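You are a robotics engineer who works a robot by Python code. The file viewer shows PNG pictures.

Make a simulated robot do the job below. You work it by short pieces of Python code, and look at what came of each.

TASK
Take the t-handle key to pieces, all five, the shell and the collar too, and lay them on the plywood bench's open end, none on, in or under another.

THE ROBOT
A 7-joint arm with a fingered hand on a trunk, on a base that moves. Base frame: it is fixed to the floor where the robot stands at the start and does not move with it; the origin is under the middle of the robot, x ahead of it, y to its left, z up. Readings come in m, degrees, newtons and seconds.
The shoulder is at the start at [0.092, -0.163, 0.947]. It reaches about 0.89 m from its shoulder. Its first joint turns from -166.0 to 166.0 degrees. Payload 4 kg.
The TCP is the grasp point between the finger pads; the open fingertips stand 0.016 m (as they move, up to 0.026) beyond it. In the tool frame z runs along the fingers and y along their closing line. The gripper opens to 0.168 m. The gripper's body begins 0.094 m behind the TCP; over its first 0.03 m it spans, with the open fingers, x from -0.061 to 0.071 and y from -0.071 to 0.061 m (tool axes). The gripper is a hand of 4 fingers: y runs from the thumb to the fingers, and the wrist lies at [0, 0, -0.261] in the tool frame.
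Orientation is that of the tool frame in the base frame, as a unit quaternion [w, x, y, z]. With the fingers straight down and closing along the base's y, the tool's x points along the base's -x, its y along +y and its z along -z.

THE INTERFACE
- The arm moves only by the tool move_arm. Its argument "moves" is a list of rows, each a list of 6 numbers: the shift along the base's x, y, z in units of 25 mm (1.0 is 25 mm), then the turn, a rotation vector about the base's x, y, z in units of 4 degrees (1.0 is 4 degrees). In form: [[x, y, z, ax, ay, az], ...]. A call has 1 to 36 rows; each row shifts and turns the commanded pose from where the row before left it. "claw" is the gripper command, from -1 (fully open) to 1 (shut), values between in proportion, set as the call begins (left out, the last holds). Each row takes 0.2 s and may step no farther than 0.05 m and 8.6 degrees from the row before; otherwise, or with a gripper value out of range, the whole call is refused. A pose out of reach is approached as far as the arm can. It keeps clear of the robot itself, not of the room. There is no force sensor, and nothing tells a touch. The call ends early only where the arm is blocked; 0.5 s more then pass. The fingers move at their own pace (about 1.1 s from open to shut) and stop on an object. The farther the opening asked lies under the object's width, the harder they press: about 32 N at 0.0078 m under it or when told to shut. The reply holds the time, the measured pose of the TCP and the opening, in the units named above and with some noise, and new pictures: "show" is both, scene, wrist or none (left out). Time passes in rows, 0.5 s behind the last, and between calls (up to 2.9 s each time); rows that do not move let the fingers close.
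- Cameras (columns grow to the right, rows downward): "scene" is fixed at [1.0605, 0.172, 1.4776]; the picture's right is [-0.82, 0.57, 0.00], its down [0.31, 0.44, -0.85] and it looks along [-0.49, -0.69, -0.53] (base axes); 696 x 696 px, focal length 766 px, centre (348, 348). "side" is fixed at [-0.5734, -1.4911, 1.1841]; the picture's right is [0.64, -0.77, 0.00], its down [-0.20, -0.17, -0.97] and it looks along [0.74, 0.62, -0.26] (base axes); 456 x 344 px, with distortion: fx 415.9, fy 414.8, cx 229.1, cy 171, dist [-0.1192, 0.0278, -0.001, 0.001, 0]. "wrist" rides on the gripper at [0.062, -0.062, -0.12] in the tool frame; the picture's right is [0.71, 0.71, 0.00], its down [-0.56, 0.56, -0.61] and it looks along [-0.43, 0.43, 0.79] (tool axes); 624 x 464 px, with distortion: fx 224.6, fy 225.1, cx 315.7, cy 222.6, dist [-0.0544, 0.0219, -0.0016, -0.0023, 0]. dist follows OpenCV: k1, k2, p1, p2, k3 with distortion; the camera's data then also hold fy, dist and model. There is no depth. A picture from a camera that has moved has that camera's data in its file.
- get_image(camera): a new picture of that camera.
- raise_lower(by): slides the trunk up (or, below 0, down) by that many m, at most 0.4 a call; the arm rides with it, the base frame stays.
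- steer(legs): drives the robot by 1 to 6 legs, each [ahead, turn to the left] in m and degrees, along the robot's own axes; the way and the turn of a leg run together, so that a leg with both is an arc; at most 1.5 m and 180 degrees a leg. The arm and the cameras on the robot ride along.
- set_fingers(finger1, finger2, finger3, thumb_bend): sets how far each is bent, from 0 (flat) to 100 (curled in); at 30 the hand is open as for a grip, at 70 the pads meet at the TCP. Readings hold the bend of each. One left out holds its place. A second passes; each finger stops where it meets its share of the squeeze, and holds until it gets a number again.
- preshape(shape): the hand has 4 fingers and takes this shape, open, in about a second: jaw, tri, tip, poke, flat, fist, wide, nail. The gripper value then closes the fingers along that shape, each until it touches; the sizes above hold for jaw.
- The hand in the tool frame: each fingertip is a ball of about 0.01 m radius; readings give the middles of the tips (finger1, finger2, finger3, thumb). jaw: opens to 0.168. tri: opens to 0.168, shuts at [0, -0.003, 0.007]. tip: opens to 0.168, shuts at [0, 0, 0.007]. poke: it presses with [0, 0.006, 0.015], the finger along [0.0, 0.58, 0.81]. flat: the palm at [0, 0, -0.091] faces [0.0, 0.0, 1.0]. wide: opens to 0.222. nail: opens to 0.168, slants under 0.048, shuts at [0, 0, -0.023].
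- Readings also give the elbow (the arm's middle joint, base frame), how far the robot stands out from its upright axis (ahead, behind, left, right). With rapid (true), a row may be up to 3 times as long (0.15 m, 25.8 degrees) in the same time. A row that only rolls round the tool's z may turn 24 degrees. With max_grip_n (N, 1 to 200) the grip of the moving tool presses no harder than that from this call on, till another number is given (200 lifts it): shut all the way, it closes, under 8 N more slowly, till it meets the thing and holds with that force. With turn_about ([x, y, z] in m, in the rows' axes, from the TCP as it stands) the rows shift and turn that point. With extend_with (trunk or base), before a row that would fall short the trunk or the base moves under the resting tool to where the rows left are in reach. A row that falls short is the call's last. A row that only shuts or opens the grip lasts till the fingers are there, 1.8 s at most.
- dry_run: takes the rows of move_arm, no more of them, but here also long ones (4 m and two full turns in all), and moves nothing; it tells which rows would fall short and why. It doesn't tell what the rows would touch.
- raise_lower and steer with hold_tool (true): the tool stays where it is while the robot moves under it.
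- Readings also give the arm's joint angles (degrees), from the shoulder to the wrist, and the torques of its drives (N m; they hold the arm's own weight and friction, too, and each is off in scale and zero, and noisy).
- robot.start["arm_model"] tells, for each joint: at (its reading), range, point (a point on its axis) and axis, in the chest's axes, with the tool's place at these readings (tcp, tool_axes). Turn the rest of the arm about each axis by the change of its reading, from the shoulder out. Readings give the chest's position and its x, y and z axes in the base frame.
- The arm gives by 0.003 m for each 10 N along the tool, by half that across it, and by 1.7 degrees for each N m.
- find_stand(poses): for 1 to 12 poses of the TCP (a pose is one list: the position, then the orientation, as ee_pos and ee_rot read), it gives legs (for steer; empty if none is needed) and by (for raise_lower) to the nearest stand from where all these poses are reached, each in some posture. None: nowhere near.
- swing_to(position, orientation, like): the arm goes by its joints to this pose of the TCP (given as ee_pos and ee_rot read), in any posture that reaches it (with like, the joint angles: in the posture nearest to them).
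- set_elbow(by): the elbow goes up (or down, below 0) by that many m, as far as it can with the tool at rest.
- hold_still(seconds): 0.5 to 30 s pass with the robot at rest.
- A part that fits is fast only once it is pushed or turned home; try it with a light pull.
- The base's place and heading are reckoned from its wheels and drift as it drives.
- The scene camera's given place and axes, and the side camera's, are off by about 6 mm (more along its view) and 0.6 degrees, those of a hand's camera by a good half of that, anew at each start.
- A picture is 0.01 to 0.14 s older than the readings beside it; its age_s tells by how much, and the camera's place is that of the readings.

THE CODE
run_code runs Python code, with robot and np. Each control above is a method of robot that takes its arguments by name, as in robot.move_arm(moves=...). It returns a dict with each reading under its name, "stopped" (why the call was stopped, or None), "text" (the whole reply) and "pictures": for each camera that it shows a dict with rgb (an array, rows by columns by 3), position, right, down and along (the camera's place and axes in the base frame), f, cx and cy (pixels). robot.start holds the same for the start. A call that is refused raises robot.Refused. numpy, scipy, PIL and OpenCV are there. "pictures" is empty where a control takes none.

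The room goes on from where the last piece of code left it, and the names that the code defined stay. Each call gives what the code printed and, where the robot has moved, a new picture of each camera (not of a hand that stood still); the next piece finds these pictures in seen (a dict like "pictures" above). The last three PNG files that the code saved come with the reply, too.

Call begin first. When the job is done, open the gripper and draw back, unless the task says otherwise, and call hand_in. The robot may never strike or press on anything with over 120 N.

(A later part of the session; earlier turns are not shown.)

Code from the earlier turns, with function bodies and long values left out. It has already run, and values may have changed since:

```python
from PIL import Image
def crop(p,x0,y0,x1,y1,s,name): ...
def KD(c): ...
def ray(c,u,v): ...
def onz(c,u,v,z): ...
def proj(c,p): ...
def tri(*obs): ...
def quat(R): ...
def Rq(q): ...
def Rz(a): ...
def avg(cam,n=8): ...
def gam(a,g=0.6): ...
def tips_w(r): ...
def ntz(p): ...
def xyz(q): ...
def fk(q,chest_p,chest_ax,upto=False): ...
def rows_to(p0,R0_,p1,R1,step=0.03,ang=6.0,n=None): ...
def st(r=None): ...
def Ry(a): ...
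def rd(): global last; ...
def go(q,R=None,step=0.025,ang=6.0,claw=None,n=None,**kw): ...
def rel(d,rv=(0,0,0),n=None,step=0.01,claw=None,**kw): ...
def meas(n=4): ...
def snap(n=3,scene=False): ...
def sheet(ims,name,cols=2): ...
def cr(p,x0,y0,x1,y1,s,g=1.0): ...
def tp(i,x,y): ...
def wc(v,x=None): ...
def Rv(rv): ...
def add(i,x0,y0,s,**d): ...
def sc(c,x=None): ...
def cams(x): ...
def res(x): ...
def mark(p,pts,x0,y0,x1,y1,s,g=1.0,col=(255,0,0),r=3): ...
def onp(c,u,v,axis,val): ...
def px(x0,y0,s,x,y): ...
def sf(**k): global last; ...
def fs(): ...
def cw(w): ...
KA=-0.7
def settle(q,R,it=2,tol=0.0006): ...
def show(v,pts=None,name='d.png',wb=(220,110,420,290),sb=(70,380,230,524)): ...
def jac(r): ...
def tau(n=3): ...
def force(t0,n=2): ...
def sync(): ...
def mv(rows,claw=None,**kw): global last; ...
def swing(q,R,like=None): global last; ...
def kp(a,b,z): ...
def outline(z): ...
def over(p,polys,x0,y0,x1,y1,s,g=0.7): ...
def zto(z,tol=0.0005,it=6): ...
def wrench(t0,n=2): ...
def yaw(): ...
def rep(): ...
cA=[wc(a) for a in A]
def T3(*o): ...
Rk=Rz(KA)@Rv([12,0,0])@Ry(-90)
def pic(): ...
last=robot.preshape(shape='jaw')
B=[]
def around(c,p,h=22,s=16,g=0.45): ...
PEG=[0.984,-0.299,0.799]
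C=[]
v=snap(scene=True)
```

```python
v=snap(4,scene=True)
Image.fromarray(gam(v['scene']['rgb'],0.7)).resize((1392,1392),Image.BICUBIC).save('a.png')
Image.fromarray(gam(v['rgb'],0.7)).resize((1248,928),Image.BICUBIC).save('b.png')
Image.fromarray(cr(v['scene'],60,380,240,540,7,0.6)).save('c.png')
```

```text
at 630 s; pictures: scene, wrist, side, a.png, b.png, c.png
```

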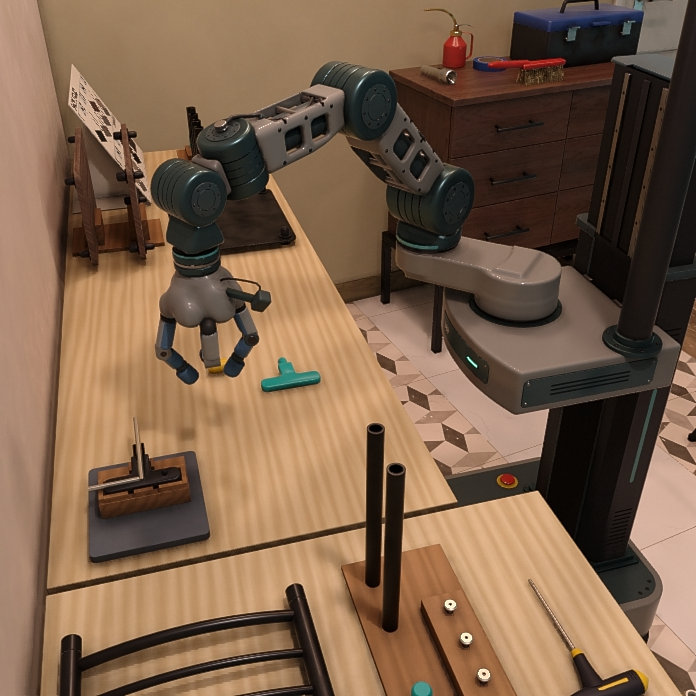

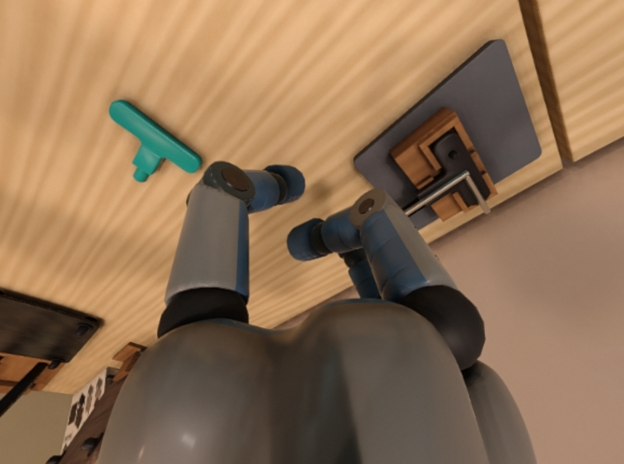

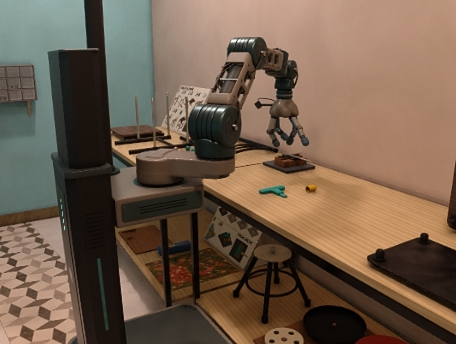

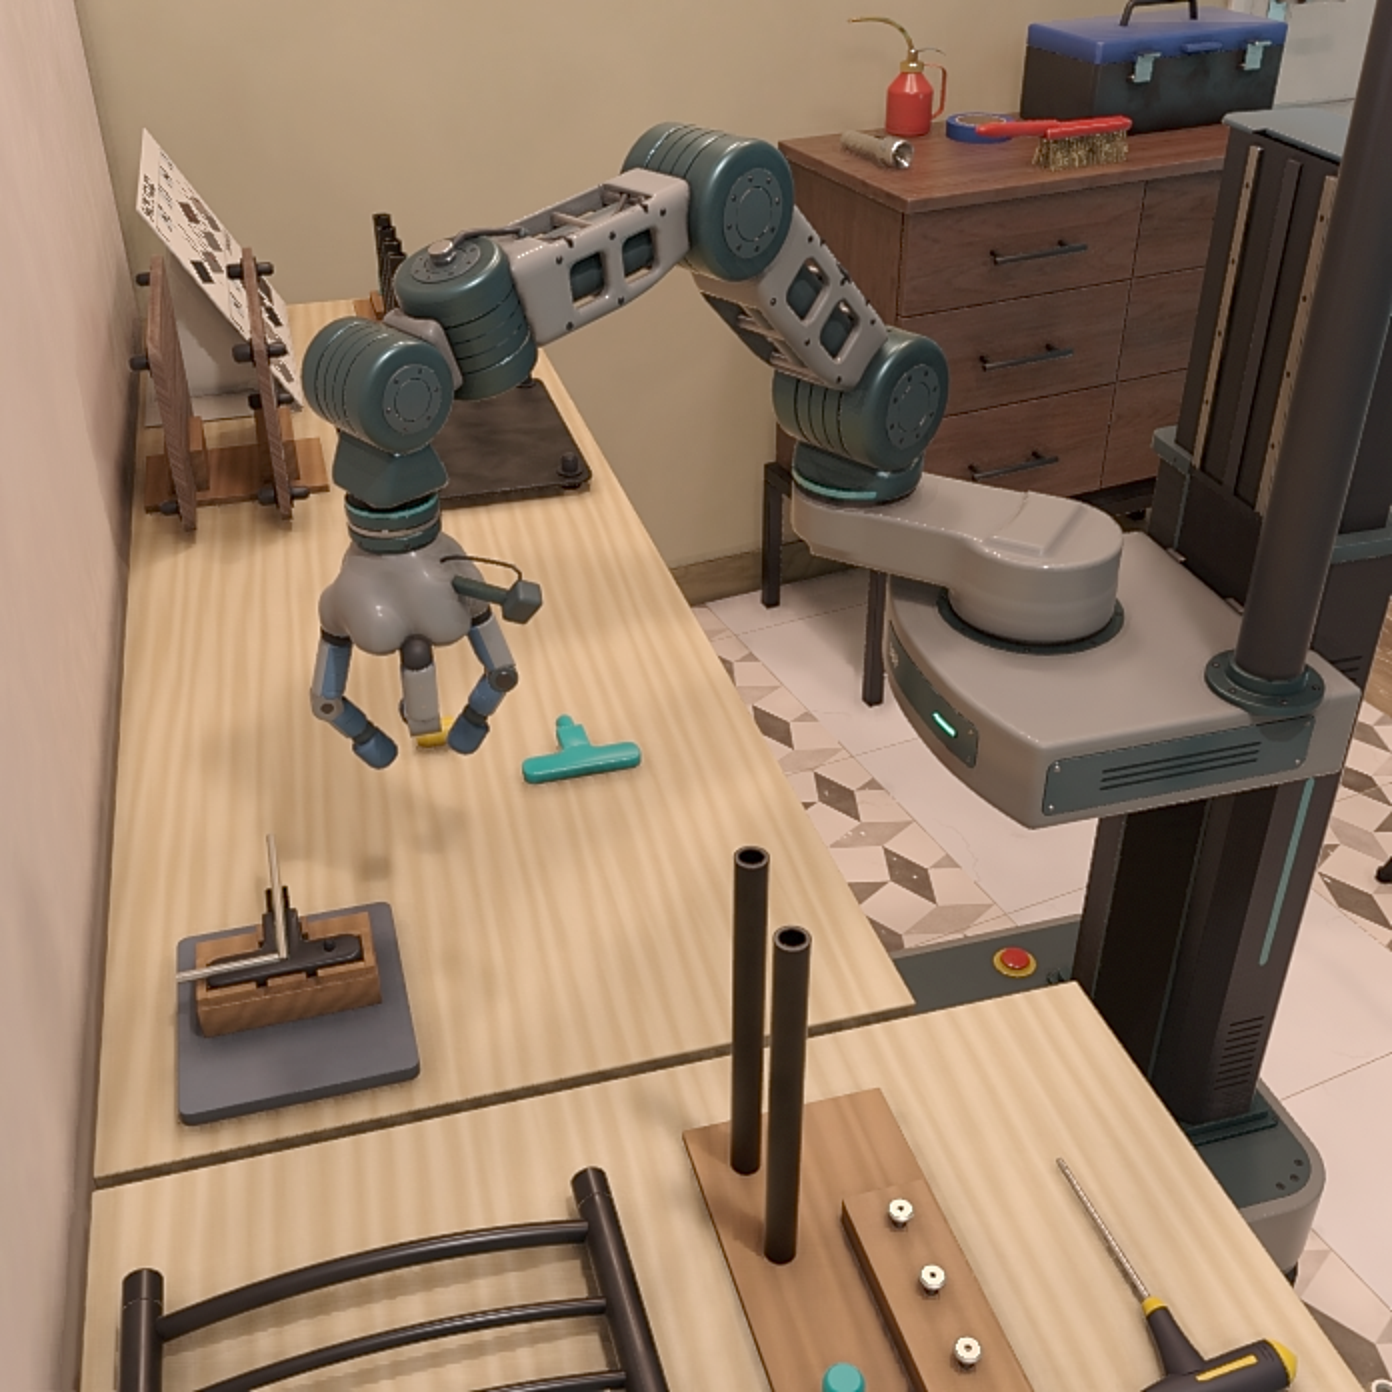

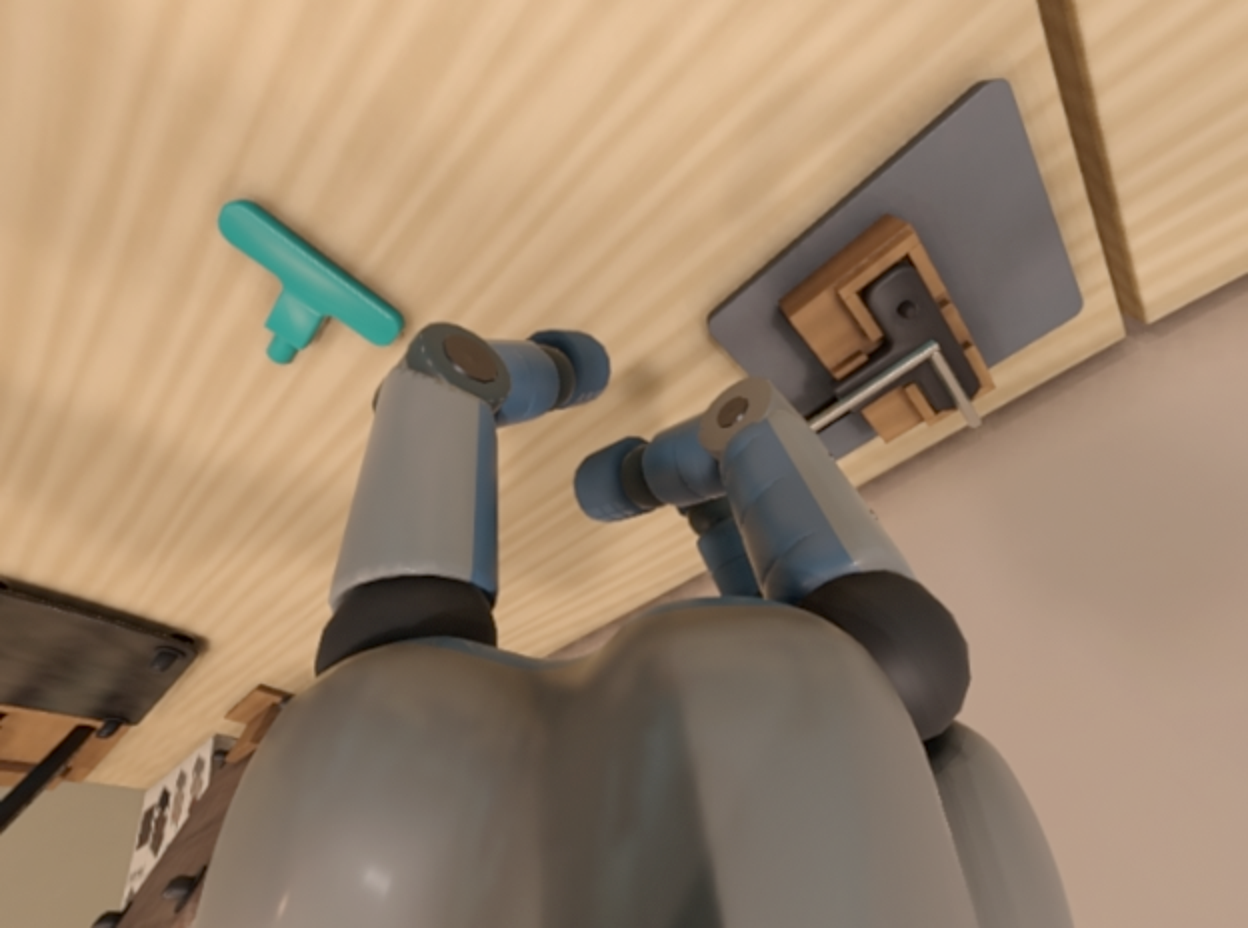

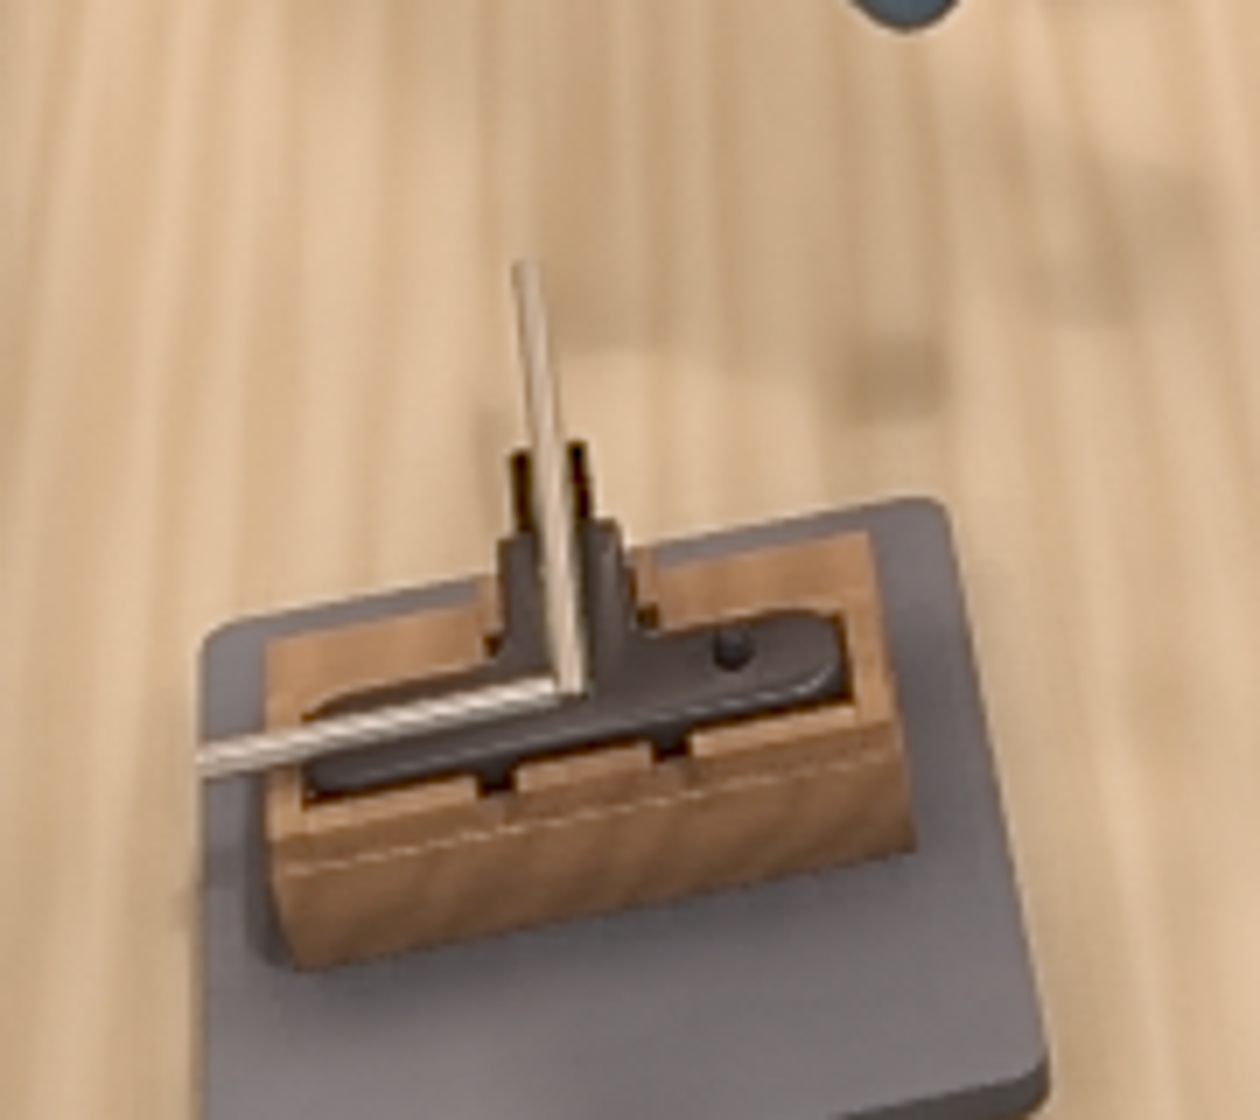

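```python
RL=Rz(KA)@Ry(-90)
go([1.0135,-0.386,0.86],RL)
go([1.0135,-0.386,0.815],RL,step=0.01)
t0=tau(); rep()
go([1.0135,-0.386,0.803],RL,step=0.004); rep()
v=snap(3,scene=True); print(ntz(v['tcp'])); fs()
show(v,[[1.0135,-0.296,0.795],[1.0135,-0.434,0.793]],'d.png')
```

```text
[ 1.0135 -0.3865  0.813 ] cz 0.815 yaw -45.42 W [-0.02 -0.11  0.02 -0.01  0.    0.02] t7 -0.02 0.0249
[ 1.0124 -0.3867  0.8009] cz 0.803 yaw -45.42 W [-0.03 -0.12  0.41 -0.   -0.    0.01] t7 -0.01 0.0249
[ 1.0124 -0.3866  0.8008]
0.0249 fingers [85.0, 62.0, 6.0, 62.0] [[-0.0155, -0.0003, -0.0193], [0.0001, 0.0262, 0.0058], [-0.1241, 0.0002, -0.0138], [0.0001, -0.0257, 0.0071]]
at 639 s; pictures: scene, wrist, side, d.png
```

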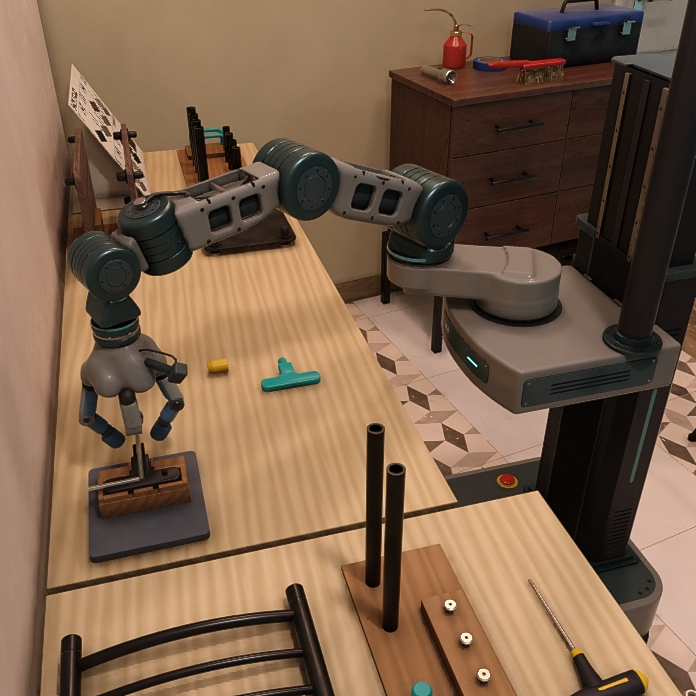

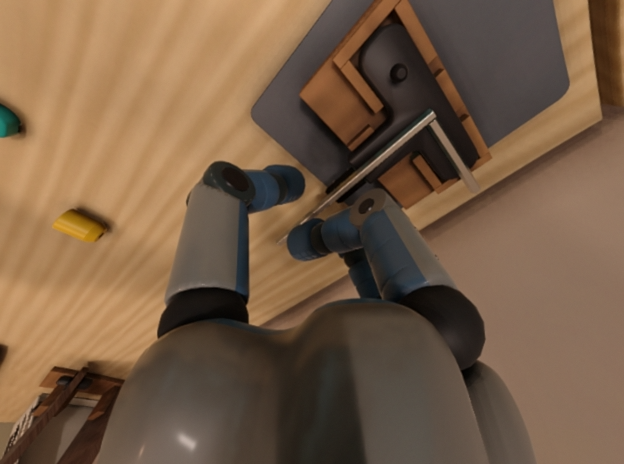

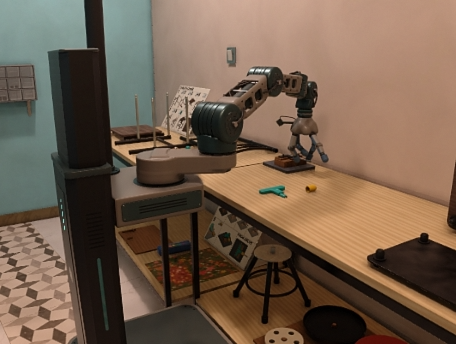

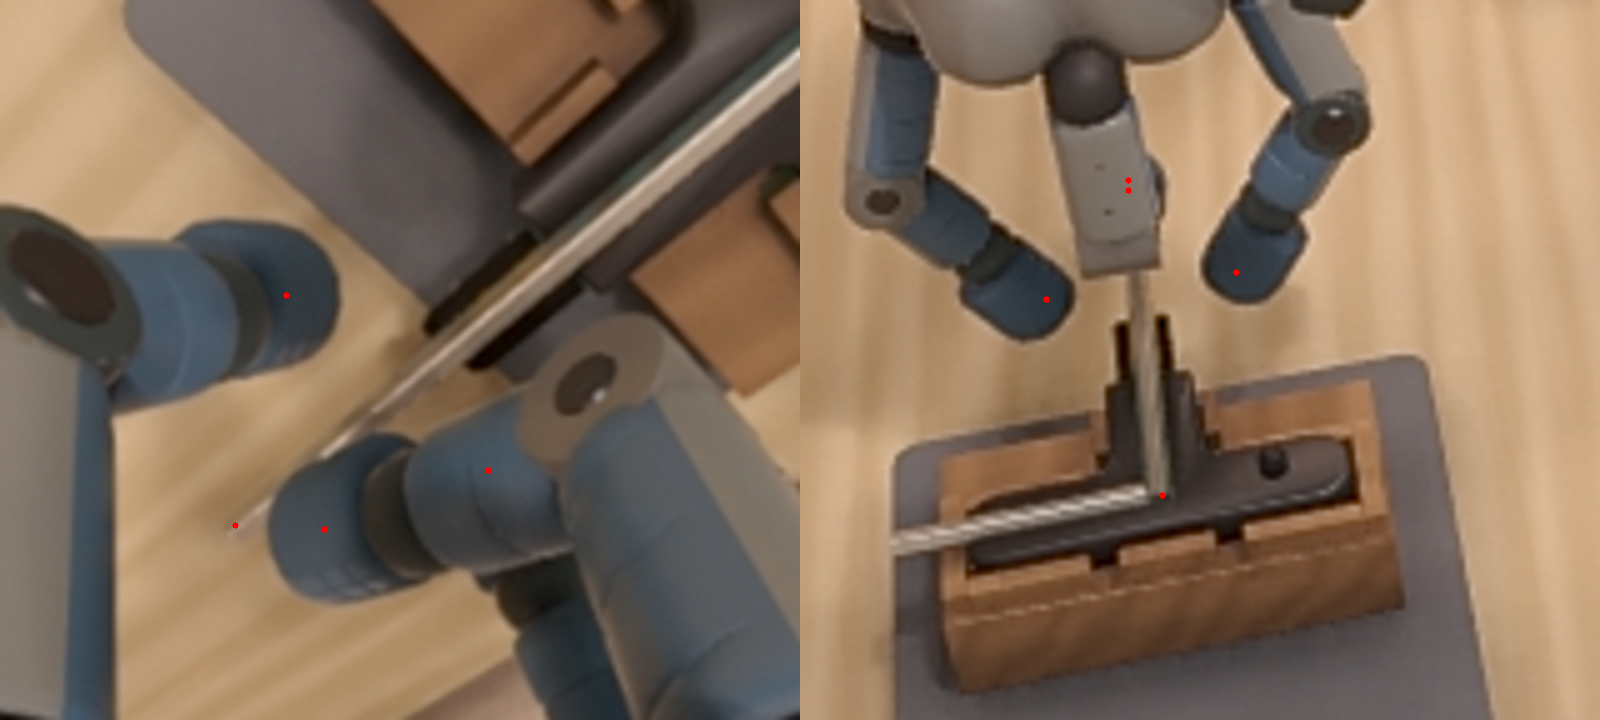

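```python
rel([0.001,-0.001,-0.004],n=2); rep()
zto(0.7925); rep()
ims=[];ims2=[];pic()
sf(finger2=66,thumb_bend=66); fs()
sf(finger2=68,thumb_bend=68); fs(); rep(); pic()
sheet(ims+[],'a.png'); sheet(ims2,'b.png')
```

```text
[ 1.0147 -0.3879  0.7968] cz 0.799 yaw -45.42 W [-0.06 -0.03  0.13  0.    0.   -0.02] t7 0.02 0.0249
at [ 1.0141 -0.3877  0.7923] cmd [ 1.0145 -0.387   0.7955]
[ 1.014  -0.3877  0.7923] cz 0.7955 yaw -45.42 W [-0.04 -0.07  0.24 -0.01  0.    0.  ] t7 -0.01 0.0249
0.0196 fingers [85.0, 65.0, 6.0, 66.0] [[-0.0155, -0.0003, -0.0193], [-0.0003, 0.0199, 0.0057], [-0.1241, 0.0002, -0.0138], [0.0005, -0.0181, 0.0075]]
0.018 fingers [85.0, 68.0, 6.0, 68.0] [[-0.0155, -0.0003, -0.0193], [-0.0003, 0.0143, 0.0054], [-0.1241, 0.0002, -0.0138], [0.0007, -0.0146, 0.0072]]
[ 1.014  -0.3877  0.7923] cz 0.7955 yaw -45.42 W [-0.04 -0.01  0.2  -0.    0.    0.  ] t7 0.02 0.018
at 649 s; pictures: scene, wrist, side, a.png, b.png
```

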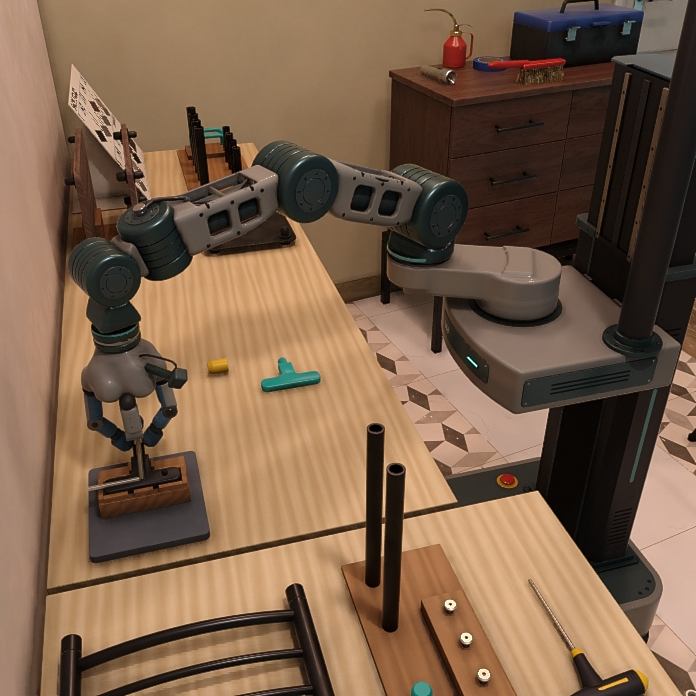

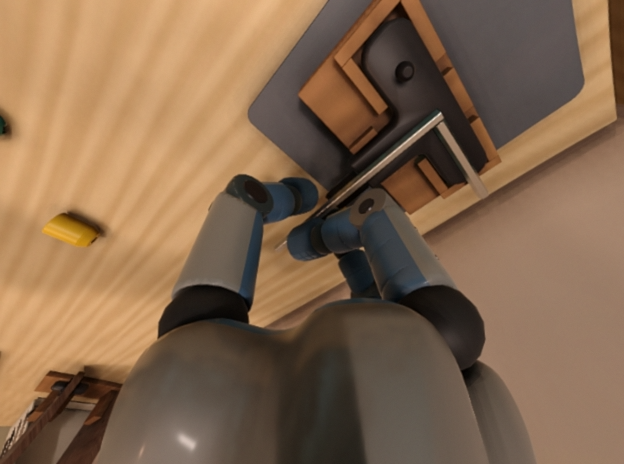

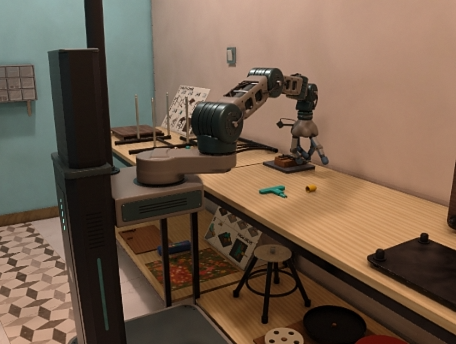

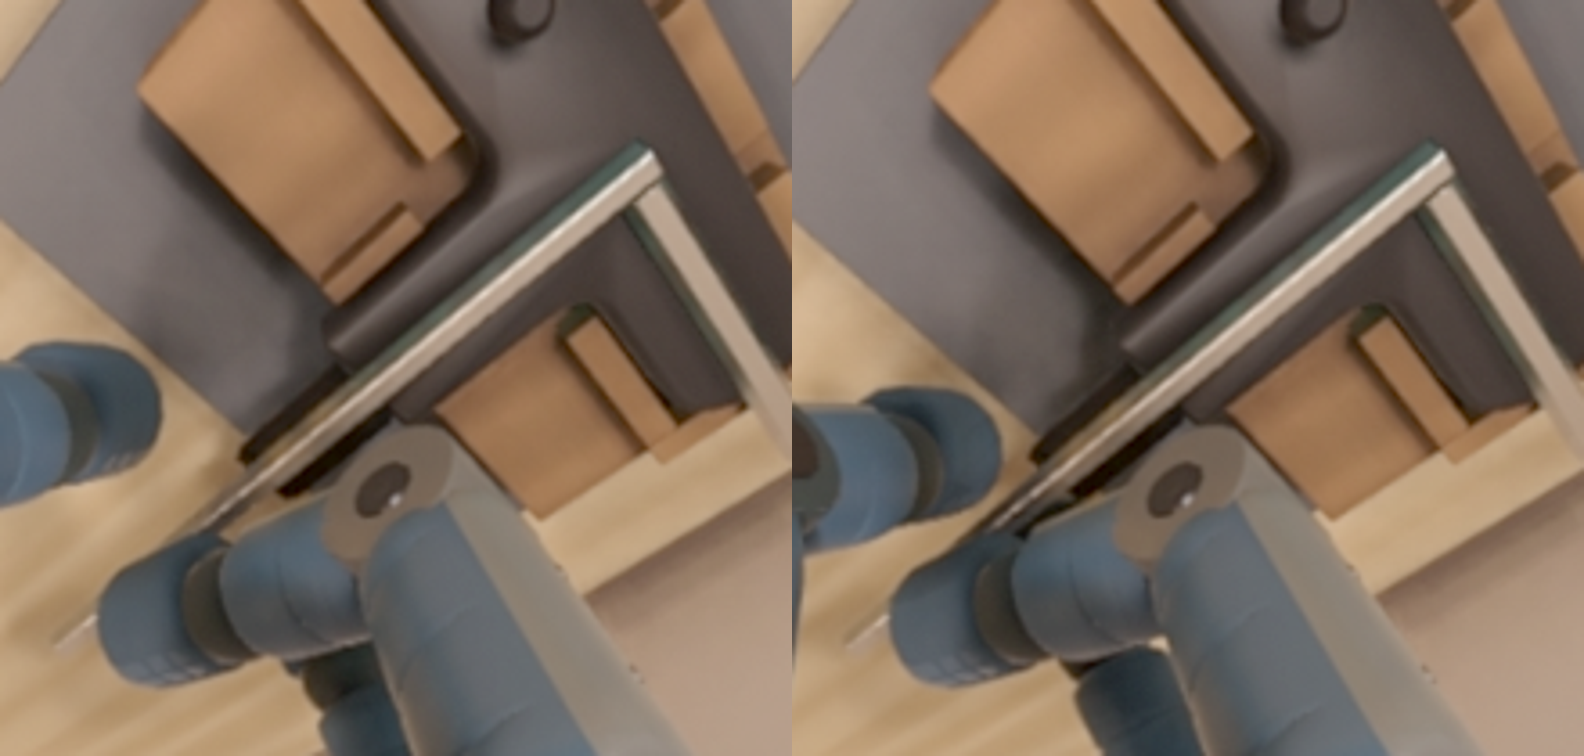

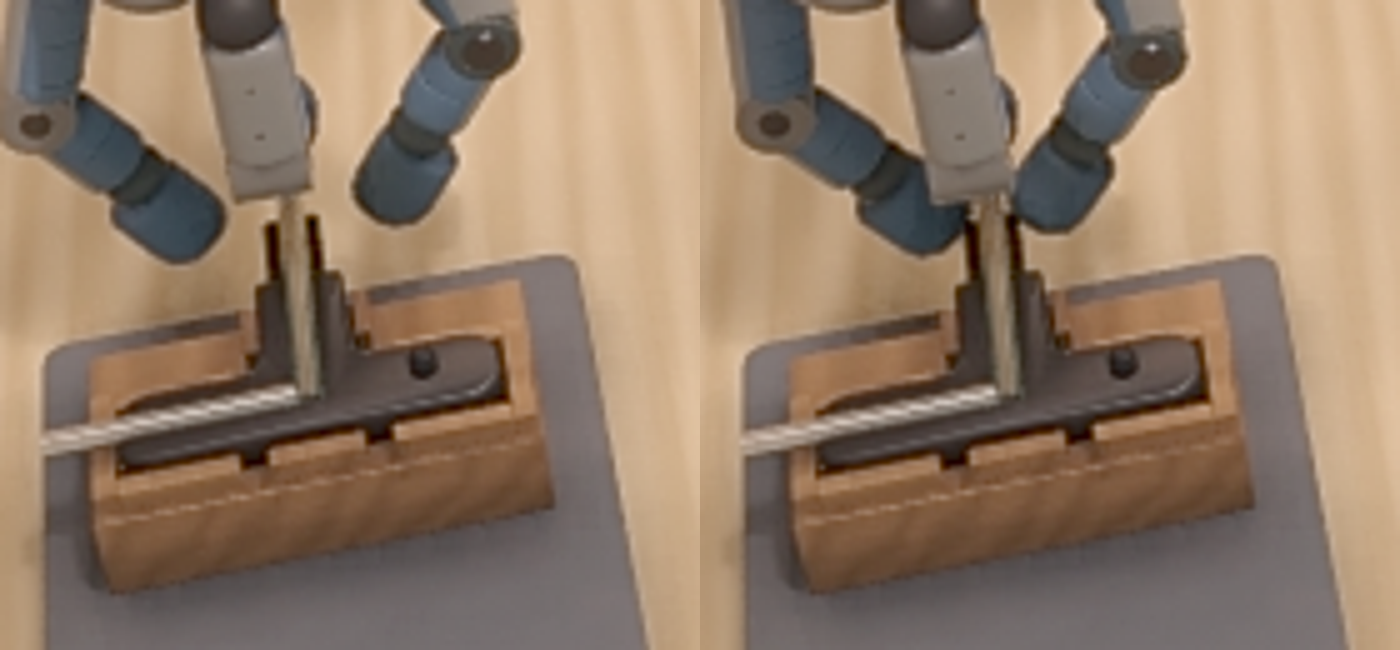

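```python
ims=[];ims2=[]
sf(finger2=70,thumb_bend=70); fs(); rd(); fs(); rep(); pic()
rel([0,0,0.004],n=3); rep(); fs(); pic()
sheet(ims+[],'a.png'); sheet(ims2,'b.png')
```

```text
0.0161 fingers [85.0, 70.0, 6.0, 70.0] [[-0.0155, -0.0003, -0.0193], [0.0002, 0.0095, 0.0065], [-0.1241, 0.0002, -0.0138], [0.0, -0.0087, 0.007]]
0.0162 fingers [85.0, 69.0, 6.0, 70.0] [[-0.0155, -0.0003, -0.0193], [-0.0004, 0.0106, 0.007], [-0.1241, 0.0002, -0.0138], [0.0, -0.0087, 0.007]]
[ 1.014  -0.3877  0.7922] cz 0.7955 yaw -45.42 W [ 0.26  0.04  0.3  -0.01 -0.01  0.  ] t7 0.0 0.0162
[ 1.014  -0.3891  0.7977] cz 0.7995 yaw -45.42 W [ 0.1   0.13  0.19 -0.01  0.    0.01] t7 -0.01 0.016
0.016 fingers [85.0, 70.0, 6.0, 70.0] [[-0.0155, -0.0003, -0.0193], [0.0003, 0.0099, 0.0069], [-0.1241, 0.0002, -0.0138], [0.0, -0.0082, 0.0057]]
at 653 s; pictures: scene, wrist, side, a.png, b.png
```

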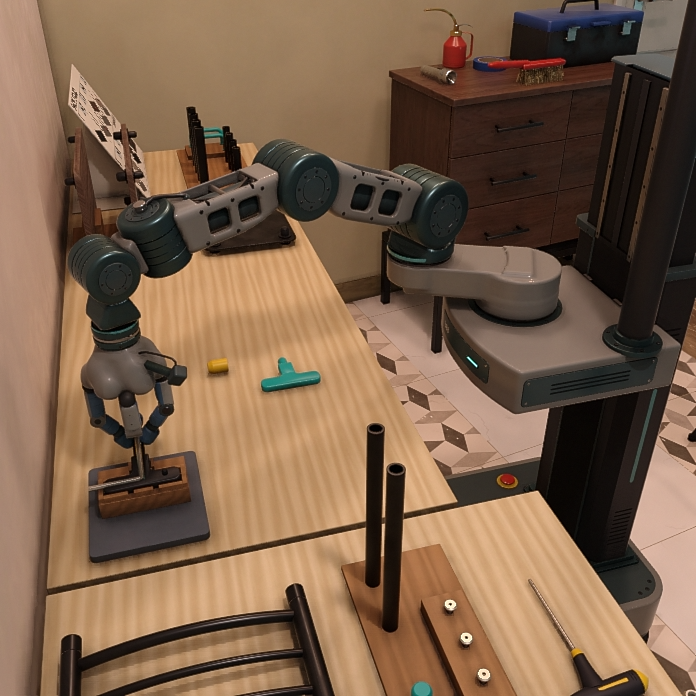

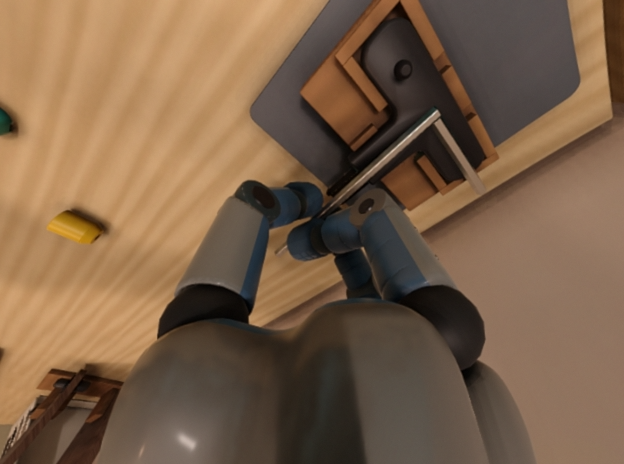

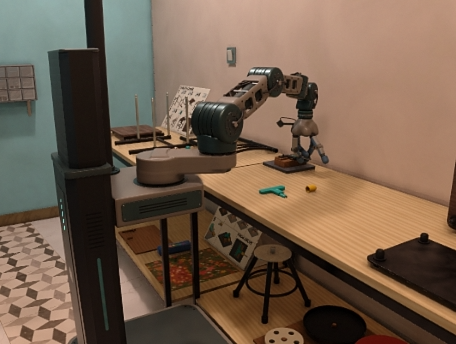

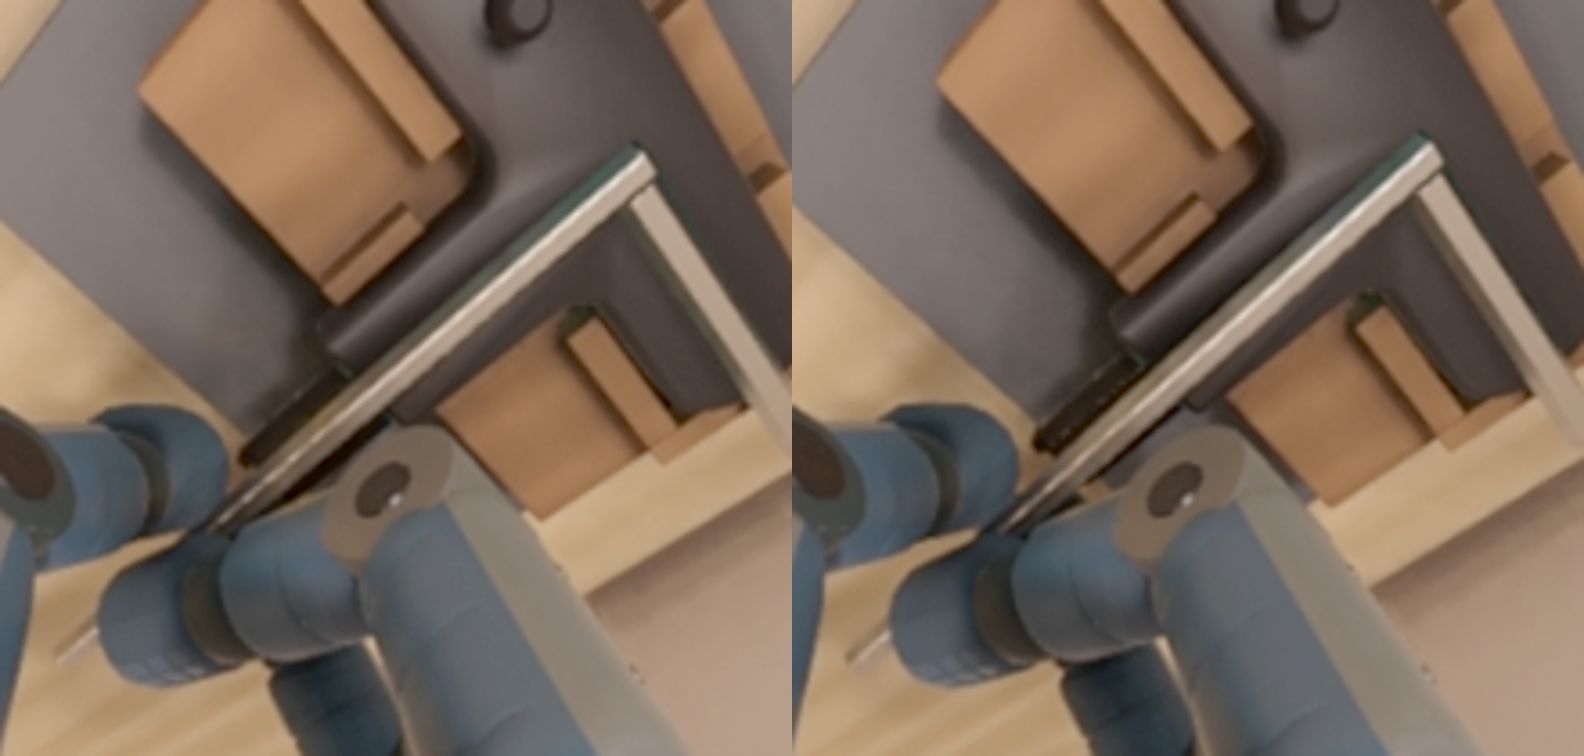

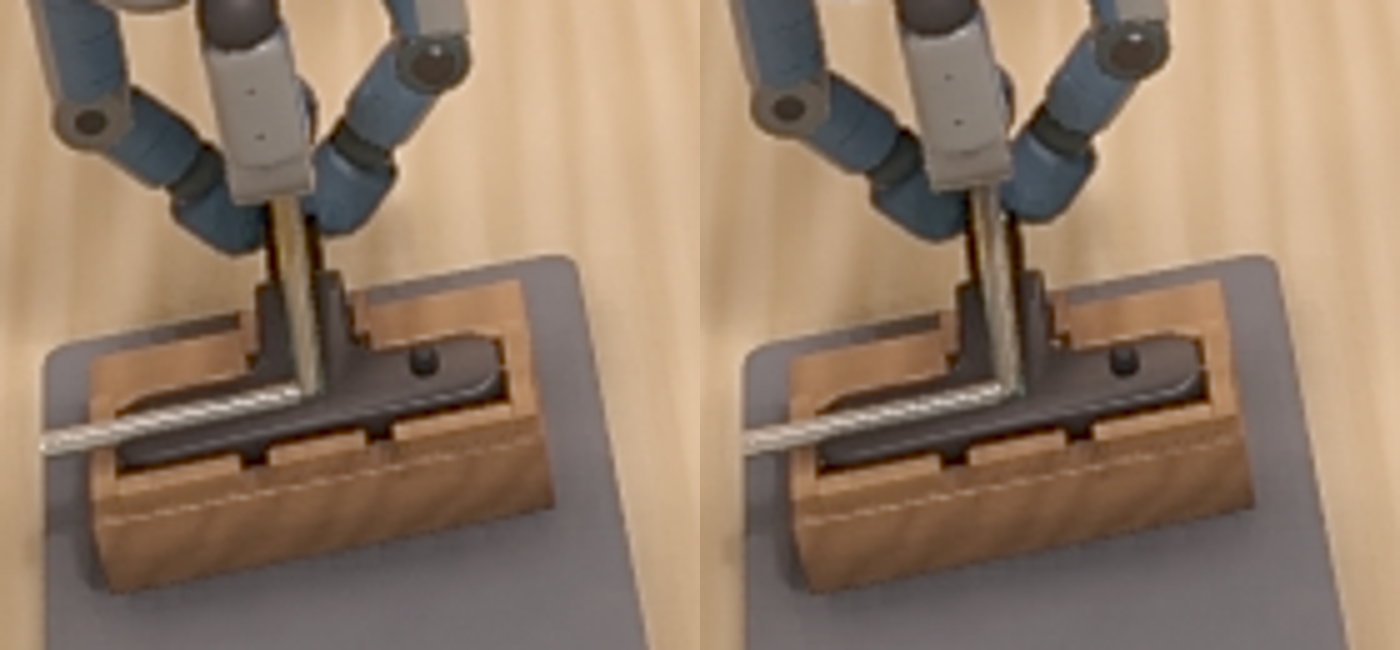

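```python
ims=[];ims2=[]
sf(finger1=84); rd(); fs(); rep(); pic()
rel([0,0,0.005],n=4); rep(); fs(); pic()
sheet(ims+[],'a.png'); sheet(ims2,'b.png')
```

```text
0.0145 fingers [84.0, 70.0, 6.0, 70.0] [[-0.0145, -0.0002, -0.017], [0.0003, 0.0099, 0.0069], [-0.1241, 0.0002, -0.0138], [0.0, -0.0082, 0.0057]]
[ 1.014  -0.3891  0.7977] cz 0.7995 yaw -45.42 W [-0.01  0.08  0.29 -0.01 -0.    0.  ] t7 0.0 0.0145
[ 1.0141 -0.3876  0.8023] cz 0.8045 yaw -45.42 W [ 0.04 -0.05  0.35  0.   -0.   -0.01] t7 0.02 0.0145
0.0145 fingers [84.0, 70.0, 6.0, 70.0] [[-0.0145, -0.0002, -0.017], [0.0003, 0.0099, 0.0069], [-0.1229, 0.0004, -0.0128], [0.0, -0.0082, 0.0057]]
at 658 s; pictures: scene, wrist, side, a.png, b.png
```

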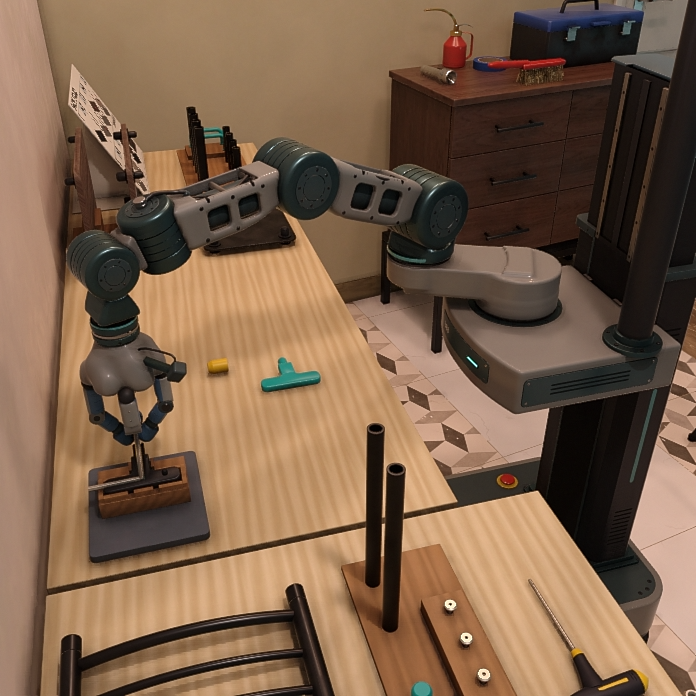

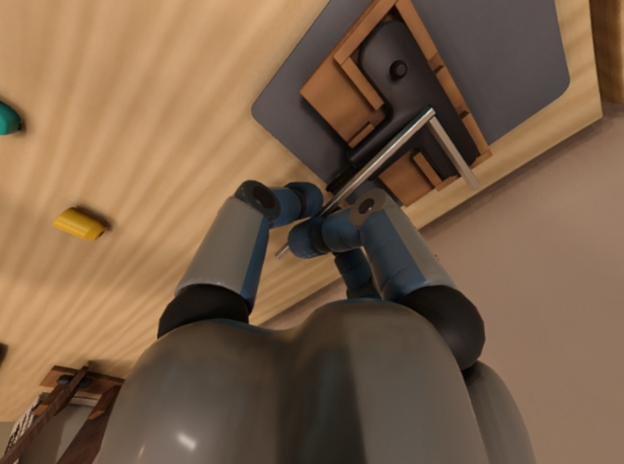

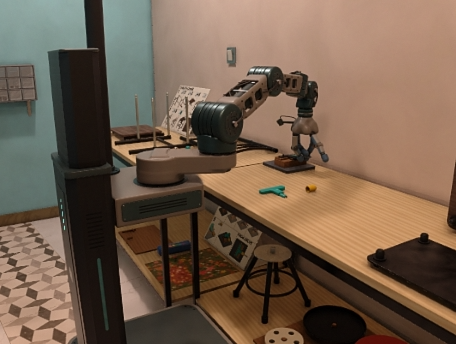

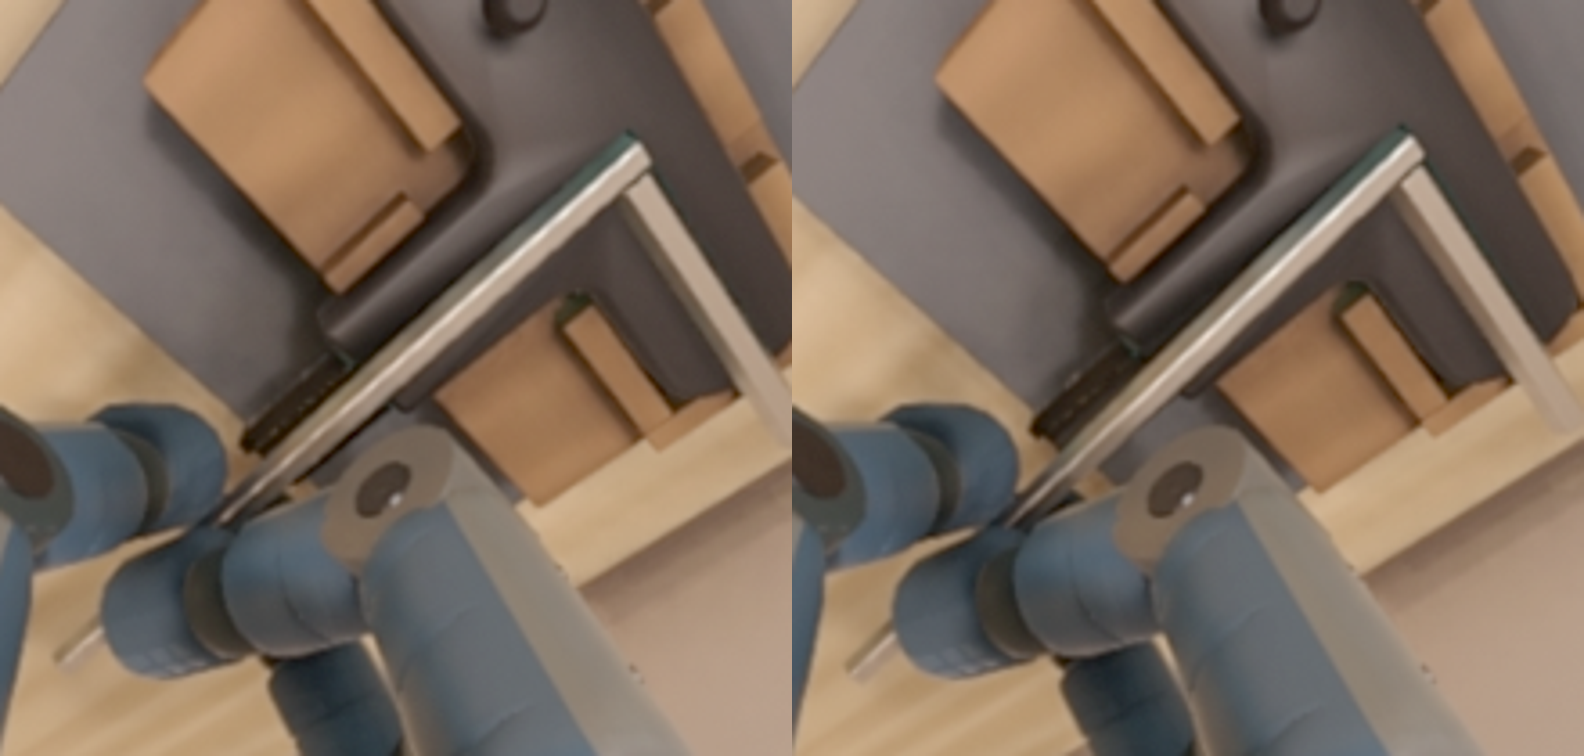

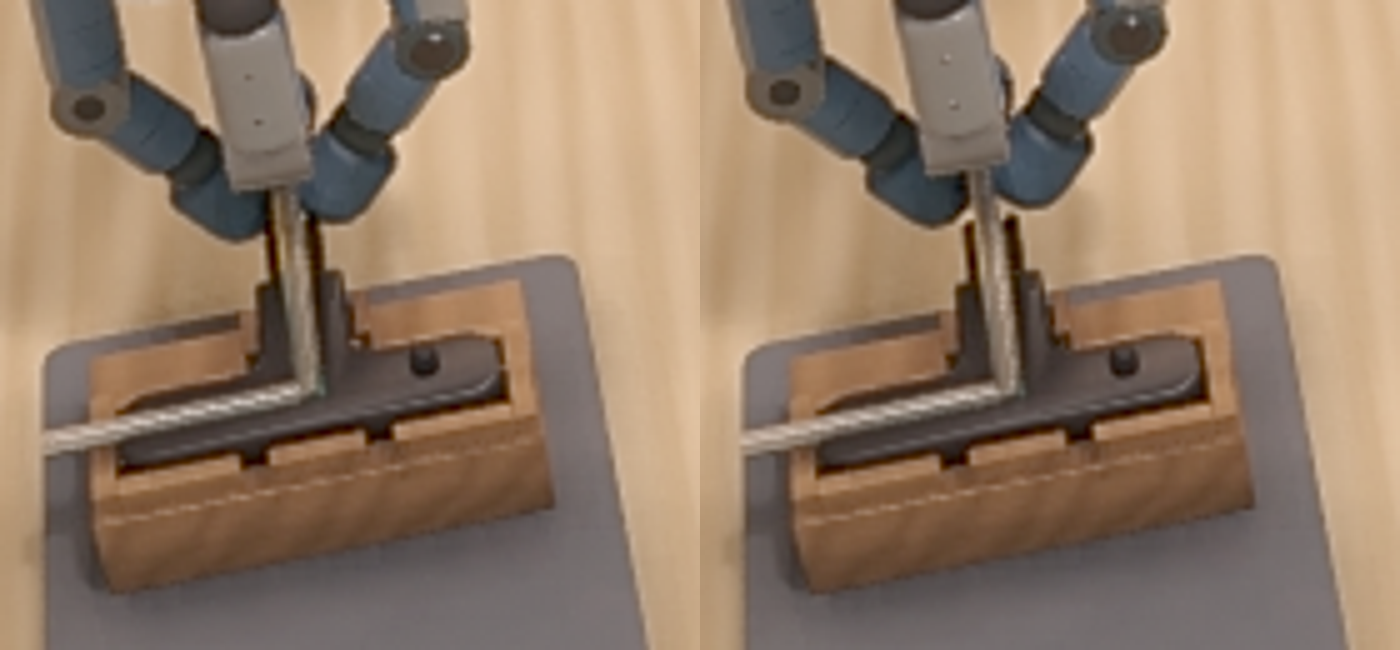

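```python
ims=[];ims2=[]
sf(finger1=83); rd(); fs(); rep(); pic()
sf(finger1=82); rd(); fs(); rep(); pic()
sheet(ims+[],'a.png'); sheet(ims2,'b.png')
```

```text
0.0126 fingers [83.0, 70.0, 6.0, 70.0] [[-0.0133, 0.0, -0.0167], [0.0003, 0.0099, 0.0069], [-0.1229, 0.0004, -0.0128], [-0.0003, -0.0101, 0.0075]]
[ 1.0141 -0.3876  0.8022] cz 0.8045 yaw -45.42 W [-0.02 -0.06  0.41 -0.01 -0.    0.01] t7 -0.02 0.0126
0.0093 fingers [82.0, 70.0, 6.0, 69.0] [[-0.0106, 0.0006, -0.0144], [-0.0003, 0.0088, 0.0059], [-0.1229, 0.0004, -0.0128], [-0.0004, -0.0101, 0.0056]]
[ 1.0141 -0.3876  0.8022] cz 0.8045 yaw -45.42 W [-0.08  0.1   0.39 -0.   -0.   -0.01] t7 -0.02 0.0093
at 663 s; pictures: scene, wrist, side, a.png, b.png
```

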